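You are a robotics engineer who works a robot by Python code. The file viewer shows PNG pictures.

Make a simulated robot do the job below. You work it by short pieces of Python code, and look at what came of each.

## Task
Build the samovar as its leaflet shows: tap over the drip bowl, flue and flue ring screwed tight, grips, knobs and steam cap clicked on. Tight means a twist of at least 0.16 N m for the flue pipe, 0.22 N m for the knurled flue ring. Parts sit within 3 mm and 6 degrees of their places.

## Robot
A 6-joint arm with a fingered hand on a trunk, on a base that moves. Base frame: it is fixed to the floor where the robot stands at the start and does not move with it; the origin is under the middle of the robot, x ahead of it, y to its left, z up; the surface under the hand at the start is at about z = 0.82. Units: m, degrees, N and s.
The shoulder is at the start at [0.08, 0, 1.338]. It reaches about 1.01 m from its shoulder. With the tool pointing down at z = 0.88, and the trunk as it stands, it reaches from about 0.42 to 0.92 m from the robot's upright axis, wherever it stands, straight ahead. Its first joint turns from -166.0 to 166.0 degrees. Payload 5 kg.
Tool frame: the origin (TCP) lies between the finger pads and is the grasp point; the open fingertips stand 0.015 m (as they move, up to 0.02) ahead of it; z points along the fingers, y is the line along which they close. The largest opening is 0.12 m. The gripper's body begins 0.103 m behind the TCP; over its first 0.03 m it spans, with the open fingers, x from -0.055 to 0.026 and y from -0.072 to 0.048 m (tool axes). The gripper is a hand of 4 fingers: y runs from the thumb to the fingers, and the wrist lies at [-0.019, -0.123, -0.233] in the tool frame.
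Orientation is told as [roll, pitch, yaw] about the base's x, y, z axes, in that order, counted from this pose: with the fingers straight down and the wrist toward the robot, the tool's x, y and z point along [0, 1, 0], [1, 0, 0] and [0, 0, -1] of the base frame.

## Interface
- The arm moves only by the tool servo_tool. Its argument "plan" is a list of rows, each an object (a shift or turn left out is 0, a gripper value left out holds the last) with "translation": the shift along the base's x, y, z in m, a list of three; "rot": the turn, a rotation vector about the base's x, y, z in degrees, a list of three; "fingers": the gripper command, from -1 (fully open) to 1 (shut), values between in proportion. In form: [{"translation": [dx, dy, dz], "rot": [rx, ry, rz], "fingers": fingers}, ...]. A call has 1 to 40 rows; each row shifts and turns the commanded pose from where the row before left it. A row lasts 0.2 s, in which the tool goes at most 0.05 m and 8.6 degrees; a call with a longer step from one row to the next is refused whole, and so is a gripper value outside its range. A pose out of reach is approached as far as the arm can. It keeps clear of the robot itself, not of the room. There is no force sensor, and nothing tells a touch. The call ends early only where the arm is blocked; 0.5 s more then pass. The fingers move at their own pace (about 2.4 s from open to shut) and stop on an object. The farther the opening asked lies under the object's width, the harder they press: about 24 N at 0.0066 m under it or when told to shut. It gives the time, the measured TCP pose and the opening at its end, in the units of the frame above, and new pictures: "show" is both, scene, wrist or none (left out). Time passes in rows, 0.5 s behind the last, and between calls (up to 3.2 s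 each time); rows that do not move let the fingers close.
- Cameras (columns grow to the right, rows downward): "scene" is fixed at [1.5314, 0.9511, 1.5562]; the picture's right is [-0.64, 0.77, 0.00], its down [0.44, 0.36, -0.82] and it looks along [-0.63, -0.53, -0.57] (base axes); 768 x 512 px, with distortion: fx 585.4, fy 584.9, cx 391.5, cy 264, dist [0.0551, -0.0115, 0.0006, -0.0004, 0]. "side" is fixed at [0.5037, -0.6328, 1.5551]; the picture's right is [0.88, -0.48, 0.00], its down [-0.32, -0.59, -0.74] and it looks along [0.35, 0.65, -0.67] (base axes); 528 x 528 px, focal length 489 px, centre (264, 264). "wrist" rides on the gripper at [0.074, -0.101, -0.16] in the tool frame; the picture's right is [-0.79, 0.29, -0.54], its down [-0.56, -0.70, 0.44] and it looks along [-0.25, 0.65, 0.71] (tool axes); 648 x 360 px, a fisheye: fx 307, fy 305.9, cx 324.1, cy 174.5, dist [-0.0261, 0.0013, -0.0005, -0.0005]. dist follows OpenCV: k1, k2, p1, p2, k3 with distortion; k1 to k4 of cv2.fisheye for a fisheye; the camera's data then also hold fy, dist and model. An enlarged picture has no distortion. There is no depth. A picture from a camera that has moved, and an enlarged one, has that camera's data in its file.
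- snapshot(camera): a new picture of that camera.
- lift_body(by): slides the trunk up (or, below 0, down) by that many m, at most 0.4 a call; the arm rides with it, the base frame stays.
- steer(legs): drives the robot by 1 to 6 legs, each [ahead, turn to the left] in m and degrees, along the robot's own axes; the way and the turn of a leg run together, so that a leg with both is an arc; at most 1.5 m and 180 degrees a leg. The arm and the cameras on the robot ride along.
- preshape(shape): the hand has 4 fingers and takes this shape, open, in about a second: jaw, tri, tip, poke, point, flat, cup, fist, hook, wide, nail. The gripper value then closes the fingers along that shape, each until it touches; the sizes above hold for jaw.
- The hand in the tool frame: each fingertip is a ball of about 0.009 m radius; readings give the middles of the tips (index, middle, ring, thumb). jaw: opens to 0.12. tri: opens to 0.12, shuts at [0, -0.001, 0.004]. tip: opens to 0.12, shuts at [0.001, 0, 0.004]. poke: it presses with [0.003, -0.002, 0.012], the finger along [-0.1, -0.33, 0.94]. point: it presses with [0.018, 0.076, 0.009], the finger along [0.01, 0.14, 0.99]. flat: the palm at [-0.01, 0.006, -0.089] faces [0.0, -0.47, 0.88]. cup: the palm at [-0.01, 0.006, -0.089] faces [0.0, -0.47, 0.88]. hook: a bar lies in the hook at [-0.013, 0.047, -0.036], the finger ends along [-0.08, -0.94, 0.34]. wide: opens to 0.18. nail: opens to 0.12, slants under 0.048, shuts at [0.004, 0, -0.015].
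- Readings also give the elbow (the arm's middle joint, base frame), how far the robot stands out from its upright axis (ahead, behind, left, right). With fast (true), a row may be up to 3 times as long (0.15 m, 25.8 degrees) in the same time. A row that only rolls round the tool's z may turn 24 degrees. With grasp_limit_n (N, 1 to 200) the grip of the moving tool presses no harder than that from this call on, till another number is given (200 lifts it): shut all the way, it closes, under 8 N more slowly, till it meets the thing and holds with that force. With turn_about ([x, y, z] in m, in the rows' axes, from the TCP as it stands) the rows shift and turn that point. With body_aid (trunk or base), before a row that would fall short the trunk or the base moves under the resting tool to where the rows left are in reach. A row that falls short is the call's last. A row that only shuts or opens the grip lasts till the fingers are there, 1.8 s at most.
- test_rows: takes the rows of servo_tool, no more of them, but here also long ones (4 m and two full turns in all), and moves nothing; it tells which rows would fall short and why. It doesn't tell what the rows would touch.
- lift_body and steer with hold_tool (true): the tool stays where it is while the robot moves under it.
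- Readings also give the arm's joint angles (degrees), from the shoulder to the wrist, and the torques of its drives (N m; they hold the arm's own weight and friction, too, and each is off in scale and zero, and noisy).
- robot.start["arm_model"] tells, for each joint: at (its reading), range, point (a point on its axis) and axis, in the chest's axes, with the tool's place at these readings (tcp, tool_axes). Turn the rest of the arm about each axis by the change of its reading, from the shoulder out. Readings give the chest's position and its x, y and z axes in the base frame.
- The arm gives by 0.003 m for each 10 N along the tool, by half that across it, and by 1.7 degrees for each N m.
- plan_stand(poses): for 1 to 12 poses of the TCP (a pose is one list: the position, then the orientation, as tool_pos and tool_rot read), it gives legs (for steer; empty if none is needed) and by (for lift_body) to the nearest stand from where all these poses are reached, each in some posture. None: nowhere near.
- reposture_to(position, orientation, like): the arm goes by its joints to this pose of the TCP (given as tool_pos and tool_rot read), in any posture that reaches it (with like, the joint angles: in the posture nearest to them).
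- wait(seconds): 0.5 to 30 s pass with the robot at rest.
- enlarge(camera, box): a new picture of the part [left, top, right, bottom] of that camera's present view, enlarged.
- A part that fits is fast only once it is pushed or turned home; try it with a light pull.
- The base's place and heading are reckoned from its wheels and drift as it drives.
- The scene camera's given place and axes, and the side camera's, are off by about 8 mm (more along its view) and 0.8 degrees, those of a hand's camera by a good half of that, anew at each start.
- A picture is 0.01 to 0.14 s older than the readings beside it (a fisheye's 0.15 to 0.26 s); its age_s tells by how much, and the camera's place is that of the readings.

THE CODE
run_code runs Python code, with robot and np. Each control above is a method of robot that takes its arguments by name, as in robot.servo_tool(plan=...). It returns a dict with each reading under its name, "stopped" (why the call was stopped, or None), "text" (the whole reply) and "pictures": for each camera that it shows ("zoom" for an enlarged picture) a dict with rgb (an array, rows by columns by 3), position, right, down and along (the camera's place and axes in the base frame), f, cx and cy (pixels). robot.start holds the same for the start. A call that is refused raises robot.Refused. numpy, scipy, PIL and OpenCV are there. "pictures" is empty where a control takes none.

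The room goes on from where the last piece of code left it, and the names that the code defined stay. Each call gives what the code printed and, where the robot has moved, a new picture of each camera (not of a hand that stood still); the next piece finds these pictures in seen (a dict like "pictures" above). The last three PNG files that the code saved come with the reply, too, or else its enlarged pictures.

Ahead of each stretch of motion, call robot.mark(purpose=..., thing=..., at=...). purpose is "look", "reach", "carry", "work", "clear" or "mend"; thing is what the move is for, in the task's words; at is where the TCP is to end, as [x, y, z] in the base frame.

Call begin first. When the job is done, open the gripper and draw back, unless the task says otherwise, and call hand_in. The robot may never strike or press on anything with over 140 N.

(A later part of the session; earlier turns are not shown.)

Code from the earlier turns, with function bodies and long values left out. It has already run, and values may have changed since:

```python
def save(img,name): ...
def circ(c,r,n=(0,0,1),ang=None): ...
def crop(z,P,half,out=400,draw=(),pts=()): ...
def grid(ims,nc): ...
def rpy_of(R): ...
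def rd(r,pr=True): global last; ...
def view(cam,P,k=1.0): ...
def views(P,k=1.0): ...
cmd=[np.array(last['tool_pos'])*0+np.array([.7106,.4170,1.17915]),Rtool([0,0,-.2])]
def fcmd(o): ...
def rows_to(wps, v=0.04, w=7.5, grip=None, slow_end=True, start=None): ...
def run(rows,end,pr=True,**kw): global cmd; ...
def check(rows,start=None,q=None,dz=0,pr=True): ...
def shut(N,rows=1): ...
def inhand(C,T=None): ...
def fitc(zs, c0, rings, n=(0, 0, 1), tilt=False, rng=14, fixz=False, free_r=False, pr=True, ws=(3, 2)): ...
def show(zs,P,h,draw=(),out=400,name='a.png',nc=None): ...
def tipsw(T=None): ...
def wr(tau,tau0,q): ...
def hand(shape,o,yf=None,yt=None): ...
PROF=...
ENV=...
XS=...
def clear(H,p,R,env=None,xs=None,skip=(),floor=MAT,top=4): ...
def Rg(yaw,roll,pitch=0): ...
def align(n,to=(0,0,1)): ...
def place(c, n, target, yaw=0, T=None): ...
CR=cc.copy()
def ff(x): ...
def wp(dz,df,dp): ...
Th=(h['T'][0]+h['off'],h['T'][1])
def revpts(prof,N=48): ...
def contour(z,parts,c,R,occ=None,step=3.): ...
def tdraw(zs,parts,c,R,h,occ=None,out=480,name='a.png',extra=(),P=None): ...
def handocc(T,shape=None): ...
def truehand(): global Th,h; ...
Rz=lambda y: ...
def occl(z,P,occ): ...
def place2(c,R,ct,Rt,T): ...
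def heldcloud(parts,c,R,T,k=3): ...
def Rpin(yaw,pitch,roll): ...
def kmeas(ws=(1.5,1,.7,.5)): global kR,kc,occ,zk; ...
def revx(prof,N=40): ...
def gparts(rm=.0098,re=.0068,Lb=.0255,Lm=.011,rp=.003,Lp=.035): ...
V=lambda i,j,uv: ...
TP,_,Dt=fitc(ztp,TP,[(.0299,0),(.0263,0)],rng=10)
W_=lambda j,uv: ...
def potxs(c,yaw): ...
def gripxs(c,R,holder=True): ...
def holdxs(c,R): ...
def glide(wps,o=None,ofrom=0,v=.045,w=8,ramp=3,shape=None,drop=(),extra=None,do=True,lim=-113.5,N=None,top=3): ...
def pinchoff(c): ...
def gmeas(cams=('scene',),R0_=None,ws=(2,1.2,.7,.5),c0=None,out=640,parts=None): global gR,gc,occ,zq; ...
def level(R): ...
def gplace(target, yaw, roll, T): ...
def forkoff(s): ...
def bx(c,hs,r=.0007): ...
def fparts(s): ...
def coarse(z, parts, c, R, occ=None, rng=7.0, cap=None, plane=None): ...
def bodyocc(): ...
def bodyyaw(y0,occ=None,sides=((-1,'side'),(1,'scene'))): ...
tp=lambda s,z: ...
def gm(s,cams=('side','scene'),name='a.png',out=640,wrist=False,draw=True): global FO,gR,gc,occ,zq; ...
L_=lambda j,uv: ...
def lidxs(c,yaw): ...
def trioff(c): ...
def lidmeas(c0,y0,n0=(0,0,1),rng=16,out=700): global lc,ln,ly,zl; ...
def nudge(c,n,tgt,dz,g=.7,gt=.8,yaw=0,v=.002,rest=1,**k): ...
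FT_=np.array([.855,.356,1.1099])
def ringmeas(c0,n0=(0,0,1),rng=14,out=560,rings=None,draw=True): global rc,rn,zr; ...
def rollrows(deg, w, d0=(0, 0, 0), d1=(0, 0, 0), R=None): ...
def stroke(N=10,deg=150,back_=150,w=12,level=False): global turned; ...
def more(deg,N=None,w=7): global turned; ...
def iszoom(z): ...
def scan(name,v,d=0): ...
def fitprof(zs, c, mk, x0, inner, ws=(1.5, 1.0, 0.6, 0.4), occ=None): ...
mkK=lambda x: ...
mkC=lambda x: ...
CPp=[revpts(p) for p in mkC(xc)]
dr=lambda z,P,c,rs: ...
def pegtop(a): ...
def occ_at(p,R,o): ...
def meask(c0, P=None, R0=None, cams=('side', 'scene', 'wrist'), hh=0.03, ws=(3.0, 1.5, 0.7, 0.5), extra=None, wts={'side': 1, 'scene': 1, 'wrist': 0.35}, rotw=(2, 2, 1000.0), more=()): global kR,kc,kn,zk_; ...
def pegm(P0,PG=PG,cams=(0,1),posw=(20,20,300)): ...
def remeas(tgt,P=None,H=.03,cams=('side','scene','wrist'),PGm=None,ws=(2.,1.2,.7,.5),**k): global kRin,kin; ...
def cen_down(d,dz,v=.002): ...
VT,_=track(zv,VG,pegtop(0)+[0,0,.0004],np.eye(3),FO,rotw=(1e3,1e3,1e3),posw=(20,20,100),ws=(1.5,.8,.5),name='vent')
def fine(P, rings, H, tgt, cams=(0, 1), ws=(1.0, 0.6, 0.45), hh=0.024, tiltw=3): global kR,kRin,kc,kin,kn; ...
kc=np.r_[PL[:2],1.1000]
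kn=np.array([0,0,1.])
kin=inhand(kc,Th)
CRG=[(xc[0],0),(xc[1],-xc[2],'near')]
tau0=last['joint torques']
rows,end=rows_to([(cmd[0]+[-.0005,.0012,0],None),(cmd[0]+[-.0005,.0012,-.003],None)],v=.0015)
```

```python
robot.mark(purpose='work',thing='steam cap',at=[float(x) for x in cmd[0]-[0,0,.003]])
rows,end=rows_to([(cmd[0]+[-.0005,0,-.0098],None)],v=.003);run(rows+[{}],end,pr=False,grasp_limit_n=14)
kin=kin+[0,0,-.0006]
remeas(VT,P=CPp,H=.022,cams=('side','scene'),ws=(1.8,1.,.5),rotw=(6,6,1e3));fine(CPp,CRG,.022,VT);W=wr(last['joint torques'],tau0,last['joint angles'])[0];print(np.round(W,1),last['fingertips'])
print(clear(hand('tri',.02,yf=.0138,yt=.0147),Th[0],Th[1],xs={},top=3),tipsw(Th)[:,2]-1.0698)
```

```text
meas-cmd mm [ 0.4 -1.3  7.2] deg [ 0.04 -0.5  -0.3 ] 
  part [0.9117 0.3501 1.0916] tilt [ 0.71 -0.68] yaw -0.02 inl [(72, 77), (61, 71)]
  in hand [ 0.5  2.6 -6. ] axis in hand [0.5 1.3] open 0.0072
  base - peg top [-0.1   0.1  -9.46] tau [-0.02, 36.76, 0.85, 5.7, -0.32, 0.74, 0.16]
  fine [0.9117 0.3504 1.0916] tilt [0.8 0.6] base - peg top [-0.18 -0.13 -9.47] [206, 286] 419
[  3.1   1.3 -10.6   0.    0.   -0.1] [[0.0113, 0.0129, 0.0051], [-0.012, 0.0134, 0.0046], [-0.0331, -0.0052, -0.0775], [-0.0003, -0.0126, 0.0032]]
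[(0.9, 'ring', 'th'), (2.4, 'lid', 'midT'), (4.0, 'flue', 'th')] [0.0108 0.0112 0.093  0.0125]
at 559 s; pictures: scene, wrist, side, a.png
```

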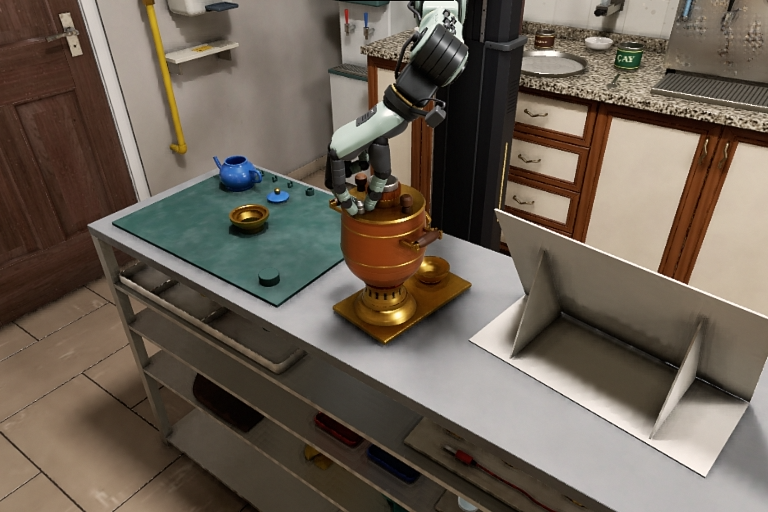

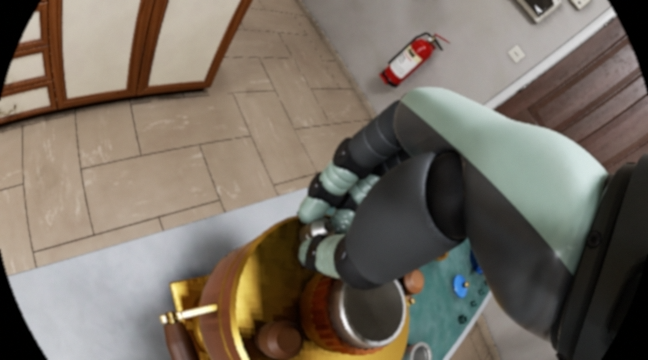

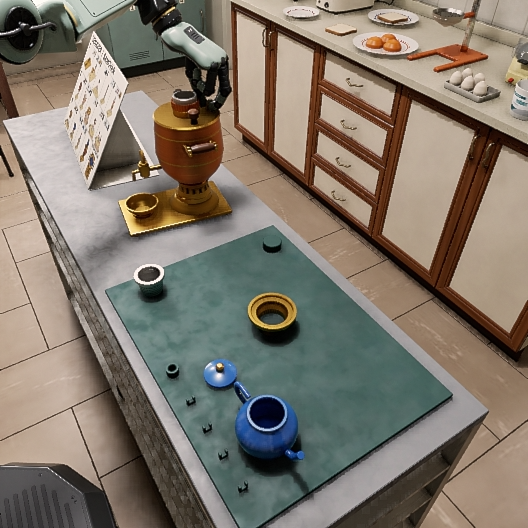

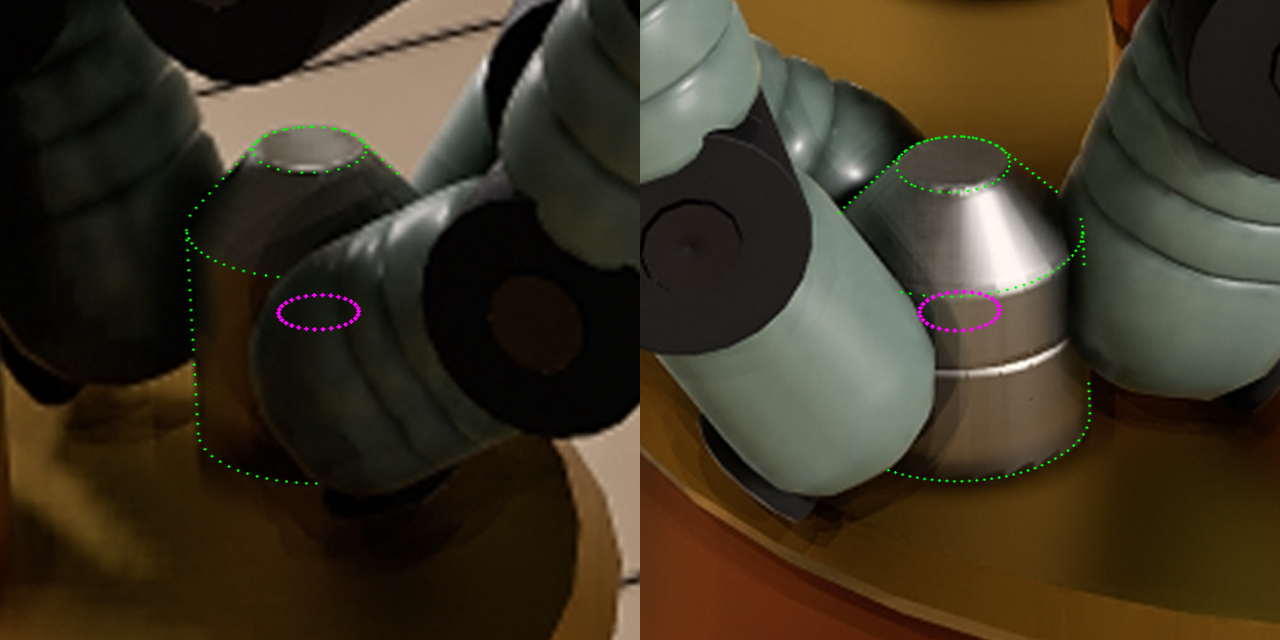

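```python
z_home=kc[2];kc_home=kc.copy()
rows,end=rows_to([(cmd[0]+[0,0,.0102],None)],v=.003);run(rows+[{}],end,pr=False,grasp_limit_n=3)
truehand();zk_=[view(cm,kc_home-[0,0,.012],.5) for cm in('side','scene')];kc=kc_home.copy();fine(CPp,CRG,.022,VT,ws=(1.5,.8,.45))
print(np.round(wr(last['joint torques'],tau0,last['joint angles'])[0],1),'rose',round((kc[2]-z_home)*1e3,2),last['fingertips'],last['opening'],kin)
zc=views(CR-[0,0,.018],.95);show(zc,CR-[0,0,.018],.058,out=720,name='b.png')
```

```text
meas-cmd mm [ 0.9 -2.4 -1. ] deg [-0.01 -0.14 -0.2 ] 
  fine [0.9115 0.3503 1.0916] tilt [0.5 0.5] base - peg top [-0.2  -0.12 -9.44] [219, 300] 453
[ 1.8  1.7  5.1 -0.2  0.1 -0.3] rose 0.03 [[0.0108, 0.0143, 0.0047], [-0.0108, 0.0142, 0.005], [-0.033, -0.0066, -0.0723], [0.0002, -0.0151, 0.0042]] 0.0062 [ 0.0005  0.0021 -0.0037]
at 561 s; pictures: scene, wrist, side, a.png, b.png
```

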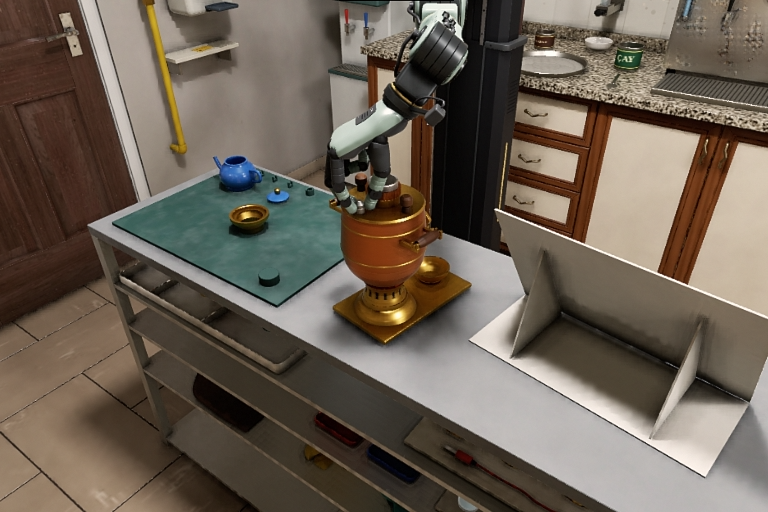

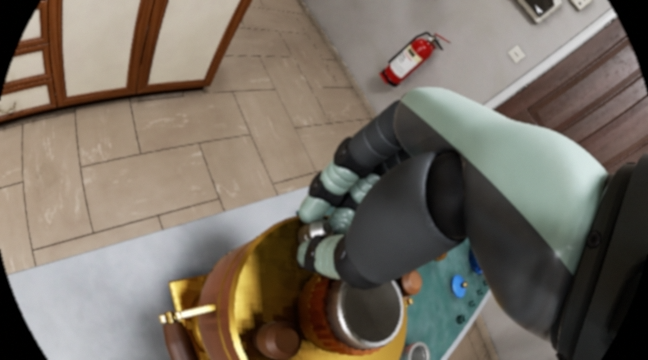

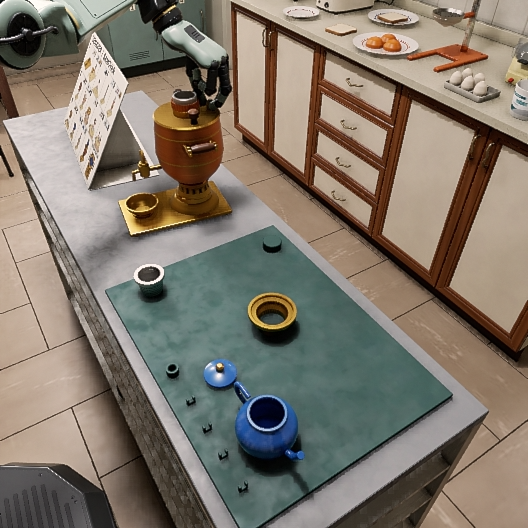

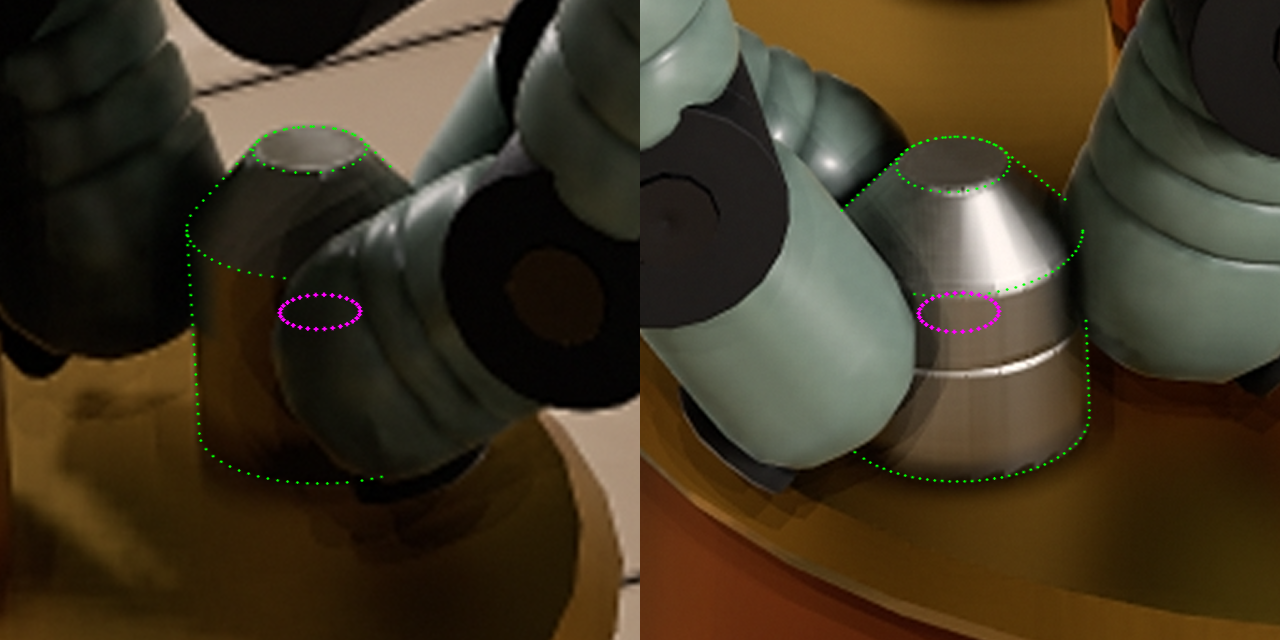

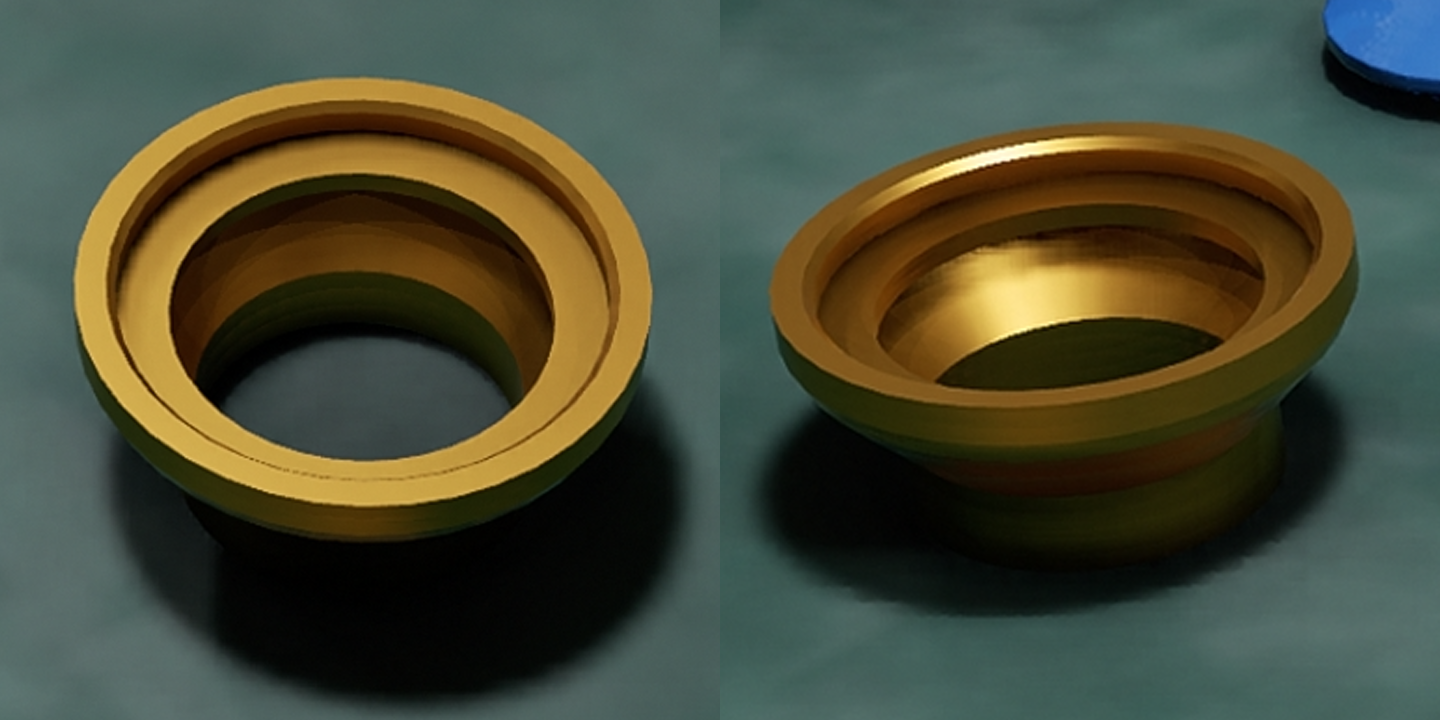

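```python
CAP_=kc.copy();ENV['capT']=('cap',CAP_-[0,0,.022]);XS.pop('pegs',None)
mkW=lambda x:[[(x[0],0),(x[0],-x[1]),(x[2],-x[3])],[(x[2],-x[3]),(x[2],-x[4])]]
CR,xw=fitprof(zc,CR,mkW,np.array([.046,.007,.030,.027,.039,.0408,.0305,.007]),lambda x:[(x[0],0),(x[5],0),(x[6],-x[7])],ws=(2.5,1.5,1.,.6,.4))
WP=[revpts(p) for p in mkW(xw)]
save(grid([crop(z,CR-[0,0,.018],.058,720,draw=dr(z,WP,CR,[(xw[0],0),(xw[5],0),(xw[6],-xw[7])])) for z in zc],2),'a.png')
```

```text
[ 0.8267 -0.0905  0.8692] [45.88  7.25 30.12 27.8  39.91 40.83 30.8   6.97] 1377 1499
at 561 s; pictures: a.png
```

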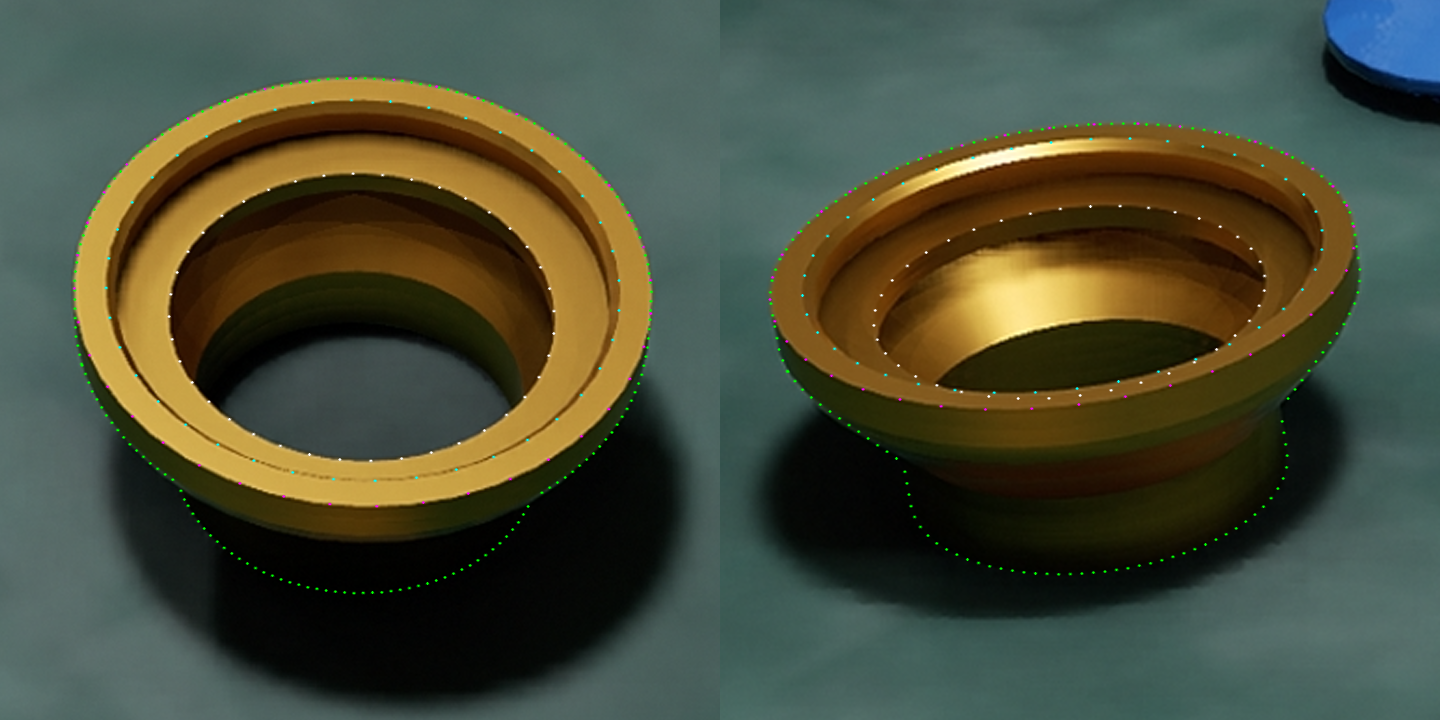

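```python
PROF['crown']=[(.030,0),(.030,.012),(.046,.0327),(.046,.040)];ENV['crown']=('crown',CR-[0,0,.04])
Rk=Rg(-28,0);WG=CR-[0,0,.0055];pW=WG+[0,0,.0045]+Rk@np.array([.0008,-.0005,0])-[0,0,.001]
print(clear(hand('tri',.112),pW,Rk,top=4))
wps=[(cmd[0]+[.001,0,.032],cmd[1]),(np.array([.91,.27,1.13]),Rg(-40,0)),(np.array([.87,.10,1.04]),Rg(-32,0)),(pW+[.003,.02,.085],Rk),(pW+[0,0,.05],Rk),(pW+[0,0,.018],Rk)]
last_o=last['opening'];last['opening']=.016
rows,end=glide(wps,o=.112,ofrom=5,v=.035,ramp=4,do=False,top=5);Q=check(rows,pr=False);print(Q[:,5].round(),Q[:,3].round());last['opening']=last_o
```

```text
[(9.2, 'crown', 'mid'), (23.7, 'floor', 'idxT'), (86.9, 'tlid', 'thT'), (138.2, 'pot', 'ring')]
21 rows; qmin [ -36.   19.   23.  -37. -103.   21.] qmax [  5.  73.  98. -14. -76.  81.] step 14.0 err 0.0 OK
 sweep [(-1.7, 'capT', 'midT', 0), (2.5, 'crown', 'idxT', 20), (3.8, 'ring', 'th', 0), (5.5, 'flue', 'th', 0), (6.4, 'lid', 'thT', 0)]
 sweep [(5.9, 'knobR', 'thT', 0), (13.5, 'crown', 'midT', 15), (29.4, 'ring', 'thT', 0), (29.9, 'lid', 'thT', 1), (31.0, 'flue', 'thT', 0)]
[ -92.  -94.  -99. -101. -103. -103. -103. -102. -101. -100.  -98.  -97.  -95.  -93.  -90.  -88.  -84.  -80.  -78.  -77.  -76.] [23. 27. 41. 54. 63. 70. 76. 81. 85. 89. 92. 94. 96. 97. 98. 98. 97. 95. 93. 92. 92.]
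at 561 s; pictures: none, as the robot has not moved
```

```python
robot.mark(purpose='clear',thing='steam cap',at=[float(x) for x in cmd[0]+[0,0,.032]])
run([{'fingers':fcmd(.021)}],cmd,pr=False,grasp_limit_n=8);print(last['opening'],last['fingertips']);assert last['fingertips'][3][1]<-.018 and last['fingertips'][0][1]>.018
robot.mark(purpose='reach',thing='crown',at=[float(x) for x in pW])
glide(wps,o=.112,ofrom=6,v=.035,ramp=4)
d,tw=trioff(WG)
zs=views(CR,1.2);show(zs,CR,.075,draw=[circ(CR,.046,np.array([0,0,1.]))[::3],tw[[0,1,3]]],out=640)
```

```text
meas-cmd mm [ 0.7 -1.7  1.5] deg [ 0.06 -0.22 -0.2 ] 
0.0232 [[0.012, 0.0192, 0.0057], [-0.0109, 0.0204, 0.0037], [-0.0332, -0.0074, -0.0661], [-0.0004, -0.0201, 0.0027]]
21 rows; qmin [ -36.   19.   23.  -37. -103.   21.] qmax [  5.  73.  98. -14. -76.  81.] step 14.0 err 0.0 OK
 sweep [(1.3, 'capT', 'midT', 0), (2.5, 'crown', 'idxT', 20), (2.9, 'ring', 'th', 0)]
 sweep [(13.5, 'crown', 'midT', 14), (20.6, 'knobR', 'thT', 0), (29.9, 'lid', 'thT', 0)]
 meas-cmd mm [ 0.8 -1.8  0.7] deg [ 0.08 -0.27 -0.7 ] 
 open 0.1116 [[0.0109, 0.0657, 0.0053], [-0.0114, 0.0645, 0.0053], [-0.0332, -0.0074, -0.0661], [0.0003, -0.0661, 0.0036]]
 tips mid-part mm [-0.3 -0.7 18.2] tool axes [ -0.7   0.1 -18.2] heights [17.6 17.6 18.9] hand off [-0.6 -0.1  0.5] 4
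at 567 s; pictures: scene, wrist, side, a.png
```

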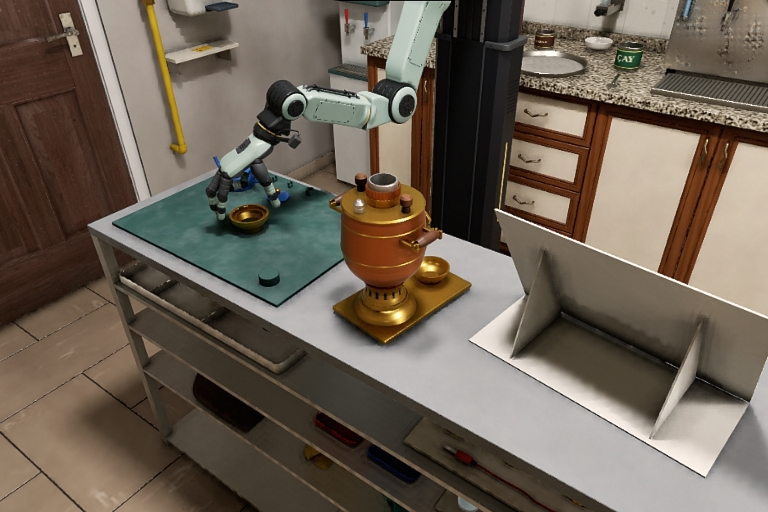

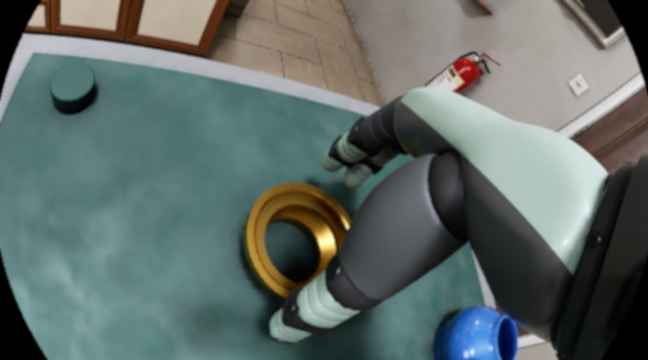

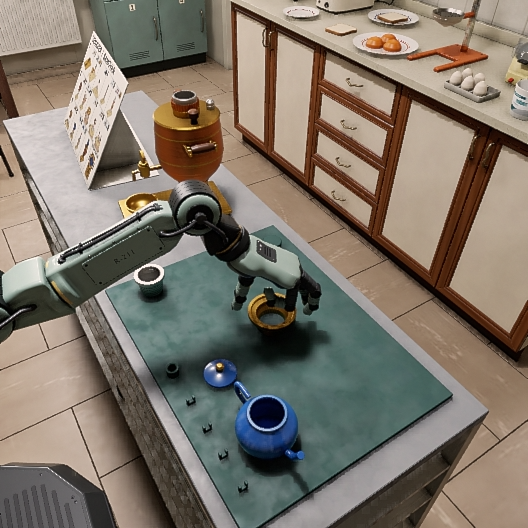

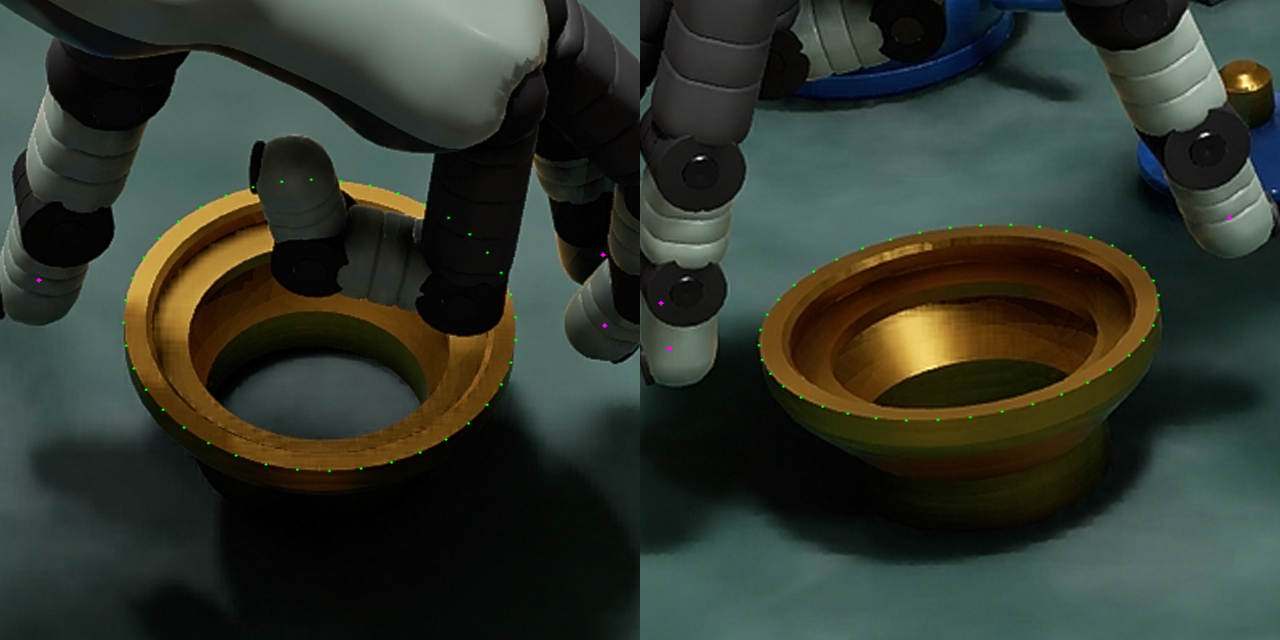

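```python
dd=cmd[1]@np.array([.0004,-.0005,0])+[0,0,-.0176]
rows,end=rows_to([(cmd[0]+dd,None)],v=.008)
run(rows,end,pr=False)
d,tw=trioff(WG)
assert -.0012<d[2]<.0016 and np.hypot(*d[:2])<.0035
shut(8);assert .08<last['opening']<.096
robot.mark(purpose='carry',thing='crown',at=[float(x) for x in np.r_[FT_[:2],1.139]])
rows,end=rows_to([(cmd[0]+[0,0,.02],None)],v=.008);run(rows+[{}],end,pr=False);print(last['opening'],last['fingertips'])
WR=[(.0459,0),(.0408,0),(.0308,-.007,'far'),(.0459,-.0072,'near')]
def crownmeas(c0,n0=(0,0,1),rng=10,out=640):
    global zc,wc,wn
    zc=views(c0-[0,0,.018],1.1);wc,wn,D=fitc(zc,c0,WR,n=n0,tilt=True,rng=rng,ws=(4,3,2));truehand()
    print('  in hand',np.round(inhand(wc,Th)*1e3,1),'base from flue top',np.round((wc-wn*.04-FT_)*1e3,1),'open',last['opening'],'tau',last['joint torques'])
    show(zc,wc-[0,0,.022],.07,draw=[np.vstack(D),circ(wc-wn*.04,.030,wn)[::3]],out=out)
crownmeas(CR+[0,0,.02])
```

```text
meas-cmd mm [ 1.1 -1.1 -0.2] deg [ 0.08 -0.27 -0.7 ] 
 tips mid-part mm [-0.1  0.7  0.7] tool axes [ 0.6 -0.4 -0.7] heights [0.1 0.  1.3] hand off [-0.4  0.   1.5] 4
t 569.7 pos [0.8272, -0.0901, 0.8672] rot [0.2, -0.2, -28.7] open 0.0863 stop None 
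 q [5.4, 18.6, 0.0, 89.3, -14.1, -73.4, 22.9] tau [-0.17, 26.49, 0.95, 9.34, -0.54, 1.14, 0.19] chest [0.1289, -0.0, 1.4064] 
 tips [[0.0111, 0.052, 0.0046], [-0.0111, 0.0519, 0.0053], [-0.0332, -0.0074, -0.0661], [-0.0001, -0.0522, 0.0032]]
 meas-cmd mm [ 0.8 -1.2 -0.4] deg [ 0.08 -0.27 -0.7 ] 
 meas-cmd mm [ 1.2 -1.9  0.4] deg [ 0.17 -0.32 -0.7 ] 
0.0825 [[0.0111, 0.0511, 0.0055], [-0.0104, 0.0509, 0.0049], [-0.0327, -0.0058, -0.0779], [-0.0001, -0.0522, 0.0032]]
 fit [ 0.8262 -0.0905  0.8902] tilt deg [0.09 0.28] r [0.0459 0.0408 0.0308 0.0459] inl [184, 284]
  in hand [-0.7  0.1 -1.2] base from flue top [ -28.9 -446.7 -259.7] open 0.0825 tau [-0.18, 28.58, 0.9, 8.94, -0.6, 1.12, 0.12]
at 571 s; pictures: scene, wrist, side, a.png
```

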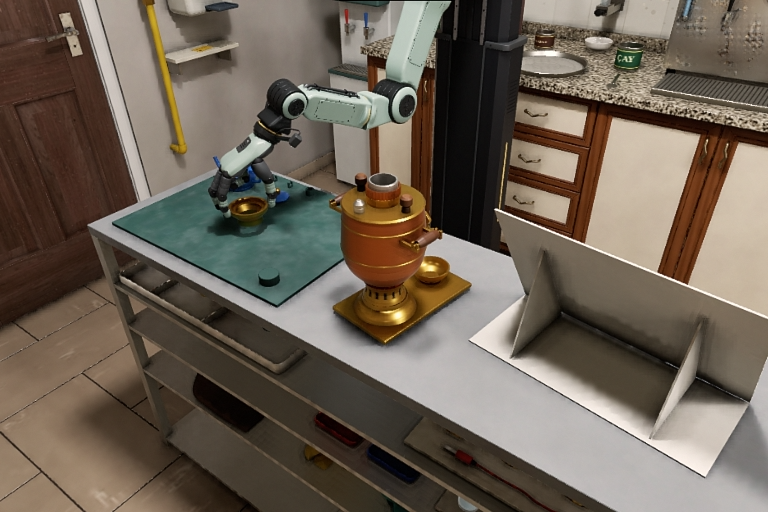

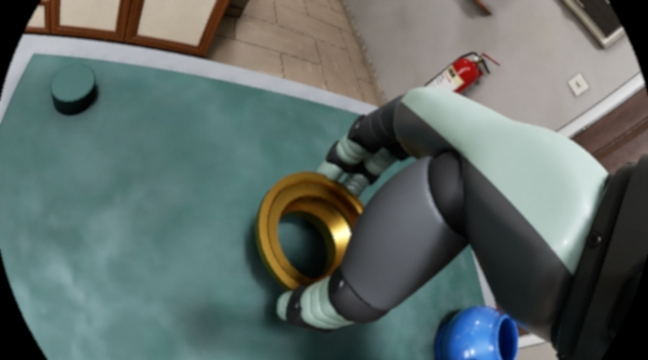

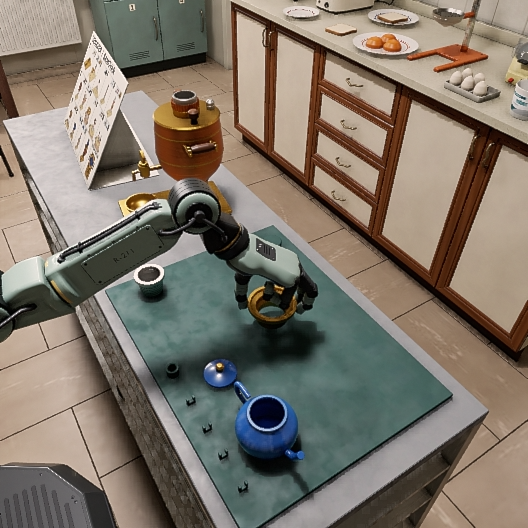

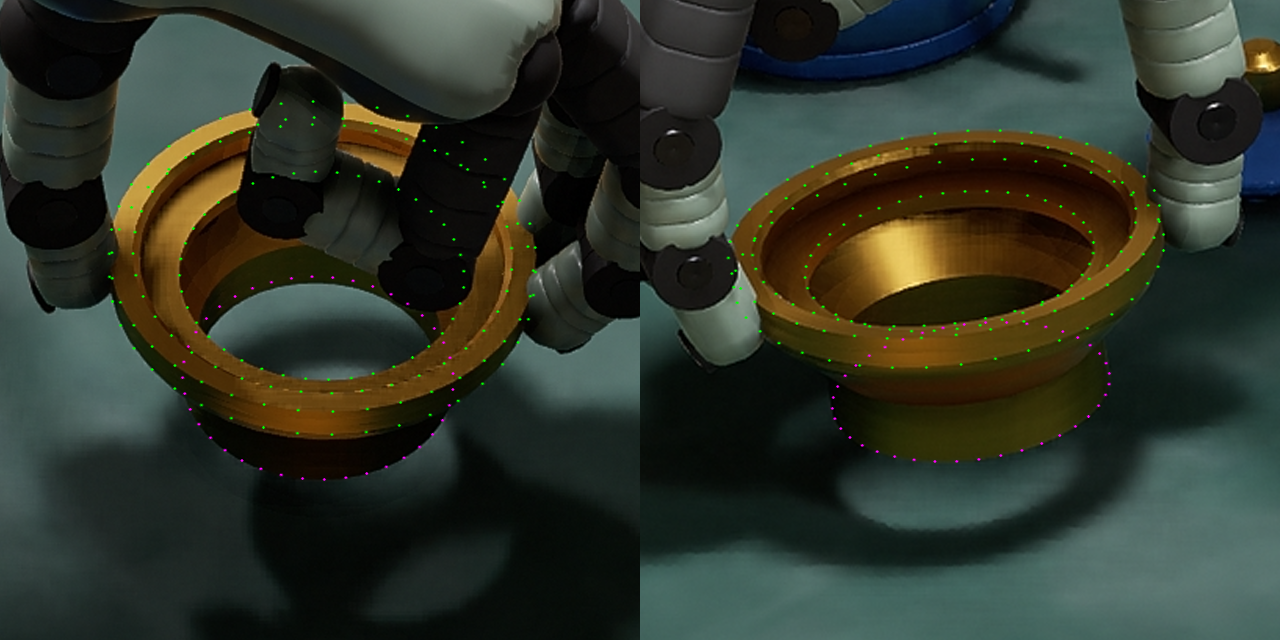

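```python
ENV.pop('crown',None);win=inhand(wc,Th)
held=heldcloud(WP,wc,align(wn).T,Th)
p1,R1=place(wc,wn,FT_+[0,.001,.046],yaw=3,T=(Th[0],cmd[1]));print(p1,rpy_of(R1))
wps=[(cmd[0]+[.003,.005,.05],cmd[1]),(np.array([.85,.10,1.08]),Rg(-24,0)),(np.array([.868,.25,1.172]),Rg(-22,0)),(p1+[.002,-.012,.018],R1),(p1,R1)]
rows,end=glide(wps,v=.032,ramp=4,extra=held,do=False,top=5);Q=check(rows,pr=False);print(Q[:,5].round(),Q[:,3].round())
```

```text
[0.8553 0.3576 1.1547] [  0.2879   0.0507 -24.9999]
23 rows; qmin [ -37.   19.   71.  -33. -108.   21.] qmax [  5.  57. 101. -14. -77.  47.] step 4.0 err 0.0 OK
 sweep [(6.9, 'flue', 'held', 22), (16.6, 'ring', 'held', 22), (21.4, 'floor', 'held', 0), (24.4, 'knobL', 'held', 22), (26.0, 'knobR', 'held', 22)]
[ -77.  -80.  -84.  -87.  -90.  -93.  -95.  -98. -100. -102. -104. -105. -106. -107. -108. -108. -108. -108. -107. -106. -105. -105. -105.] [ 93.  94.  97.  98. 100. 100. 101. 101. 101. 100.  99.  97.  95.  93.  90.  87.  84.  80.  76.  73.  71.  71.  71.]
at 571 s; pictures: none, as the robot has not moved
```

```python
glide(wps,v=.032,ramp=4,extra=held)
truehand();crownmeas(Th[0]+Th[1]@win)
```

```text
23 rows; qmin [ -37.   19.   71.  -33. -108.   21.] qmax [  5.  57. 101. -14. -77.  47.] step 4.0 err 0.0 OK
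 sweep [(6.9, 'flue', 'held', 22), (16.6, 'ring', 'held', 22), (21.4, 'floor', 'held', 0)]
 meas-cmd mm [ 0.1 -2.3  0.3] deg [ 0.04 -0.41 -0.5 ] 
 open 0.0821 [[0.0111, 0.0511, 0.0055], [-0.0104, 0.0509, 0.0049], [-0.034, -0.0049, -0.0777], [-0.0001, -0.0522, 0.0032]]
 fit [0.8542 0.3551 1.1556] tilt deg [-0.01  0.11] r [0.0459 0.0408 0.0308 0.0459] inl [298, 254]
  in hand [-0.6  0.2 -1. ] base from flue top [-0.8 -1.   5.7] open 0.0821 tau [0.04, 42.59, 0.55, 8.15, -1.19, 1.04, 0.21]
at 576 s; pictures: scene, wrist, side, a.png
```

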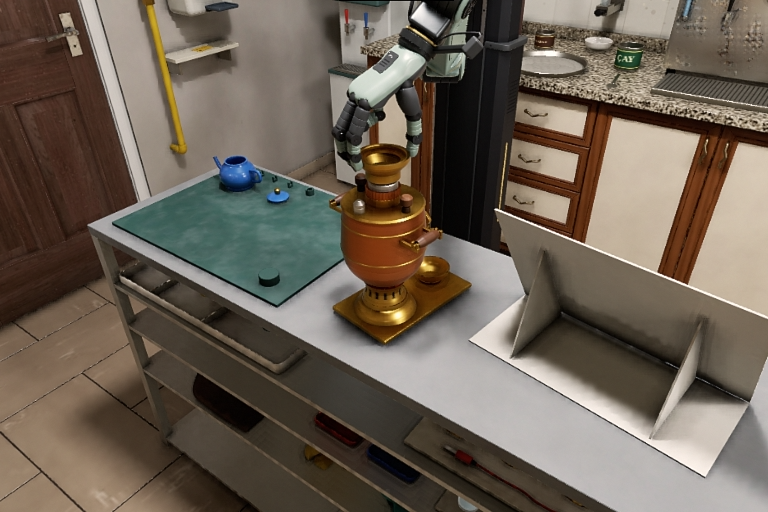

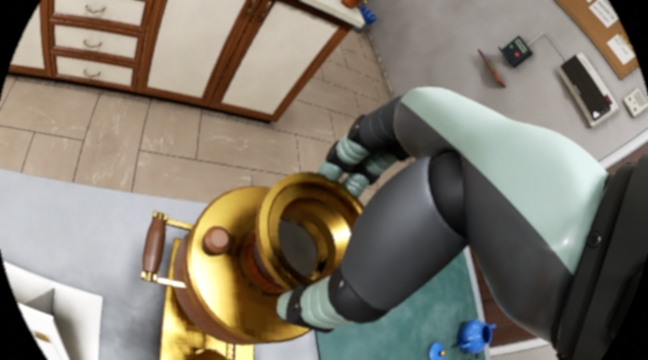

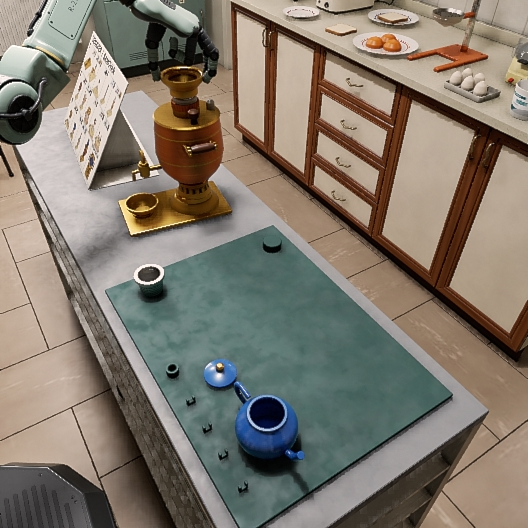

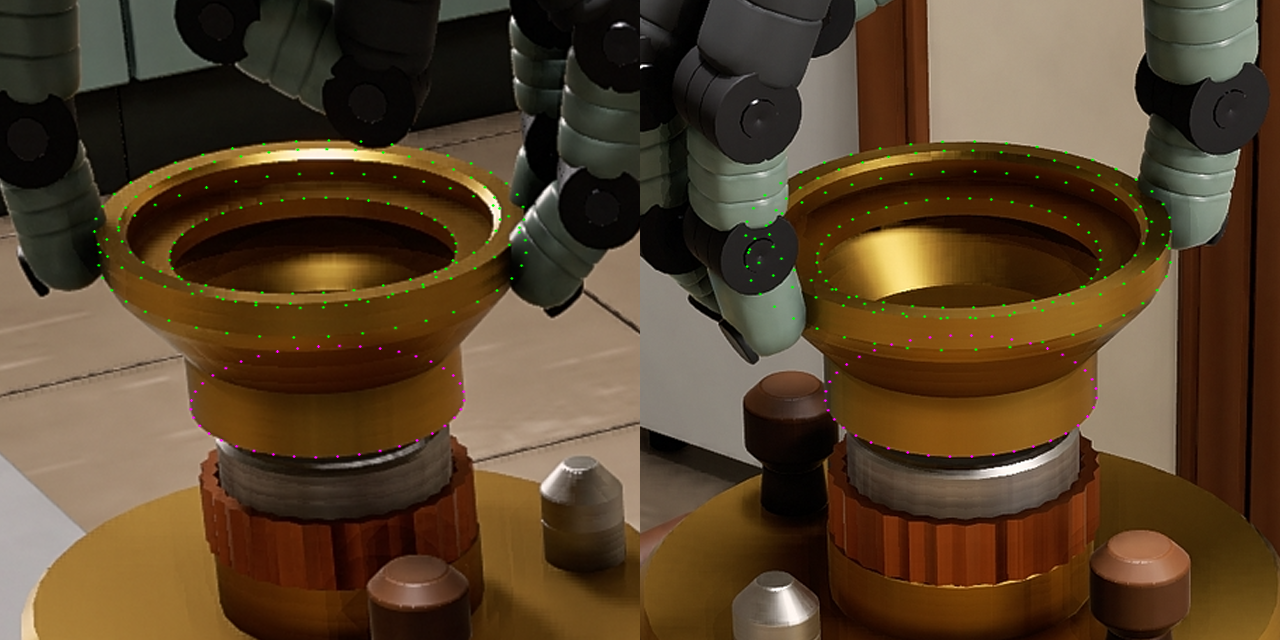

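```python
tau0=last['joint torques']
rows,end=rows_to([(cmd[0]+[.0006,.0008,-.003],None),(cmd[0]+[.0006,.0008,-.011],None)],v=.003);run(rows+[{}],end,pr=False)
truehand();crownmeas(Th[0]+Th[1]@win,rng=6);print(np.round(wr(last['joint torques'],tau0,last['joint angles'])[0],1))
```

```text
meas-cmd mm [ 0.3 -0.6  0.3] deg [ 0.04 -0.41 -0.5 ] 
 fit [0.8546 0.3566 1.1451] tilt deg [-0.03  0.15] r [0.0459 0.0408 0.0308 0.0459] inl [282, 240]
  in hand [-0.7  0.1 -1. ] base from flue top [-0.4  0.5 -4.8] open 0.0821 tau [-0.2, 41.69, 0.85, 8.1, -1.13, 0.94, 0.16]
[-0.7 -0.2 -0.8  0.  -0.1  0.1]
at 577 s; pictures: scene, wrist, side, a.png
```

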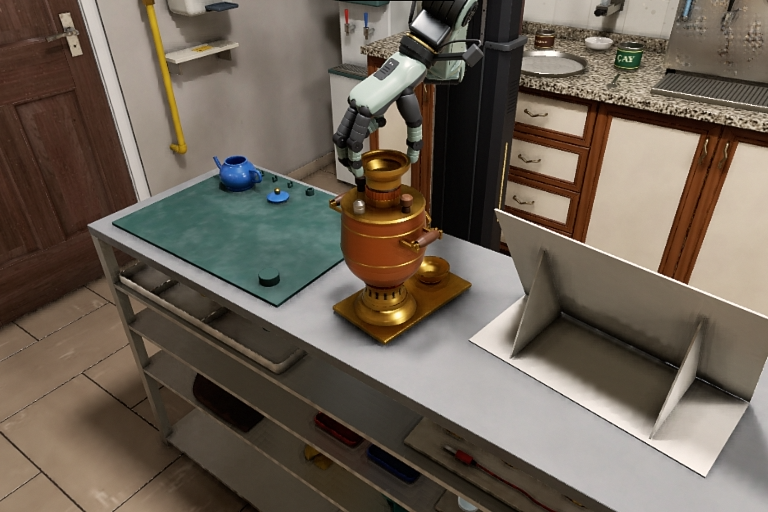

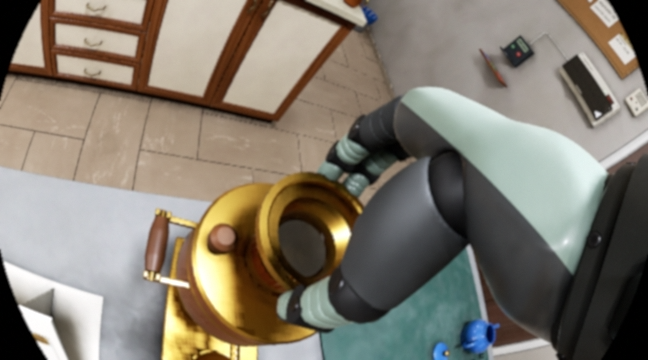

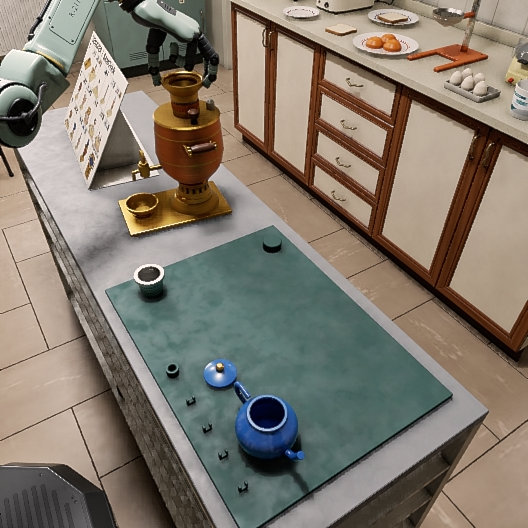

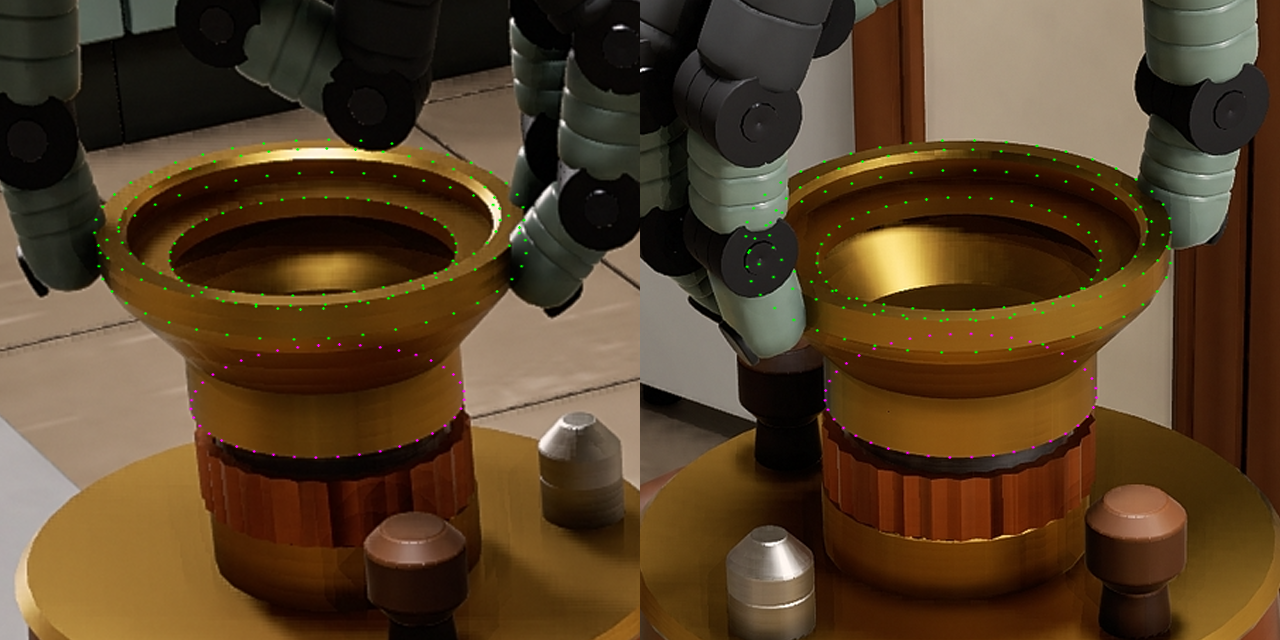

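```python
rows,end=rows_to([(cmd[0]+[.0002,-.0004,-.008],None)],v=.003);run(rows+[{}],end,pr=False)
truehand();crownmeas(Th[0]+Th[1]@win,rng=6);print(np.round(wr(last['joint torques'],tau0,last['joint angles'])[0],1))
zt=views(TP-[0,0,.035],1.5);show(zt,TP-[0,0,.035],.095,out=740,name='b.png')
```

```text
meas-cmd mm [ 0.5 -1.   2.1] deg [ 0.13 -0.45 -0.5 ] 
 fit [0.8549 0.3564 1.1395] tilt deg [-0.01  0.03] r [0.0459 0.0408 0.0308 0.0459] inl [285, 238]
  in hand [-1.   0.2 -1.4] base from flue top [ -0.1   0.4 -10.4] open 0.082 tau [-0.4, 38.54, 0.67, 7.18, -1.02, 0.71, 0.08]
[-1.2 -0.4 -4.5 -0.1 -0.4  0.1]
at 578 s; pictures: scene, wrist, side, a.png, b.png
```

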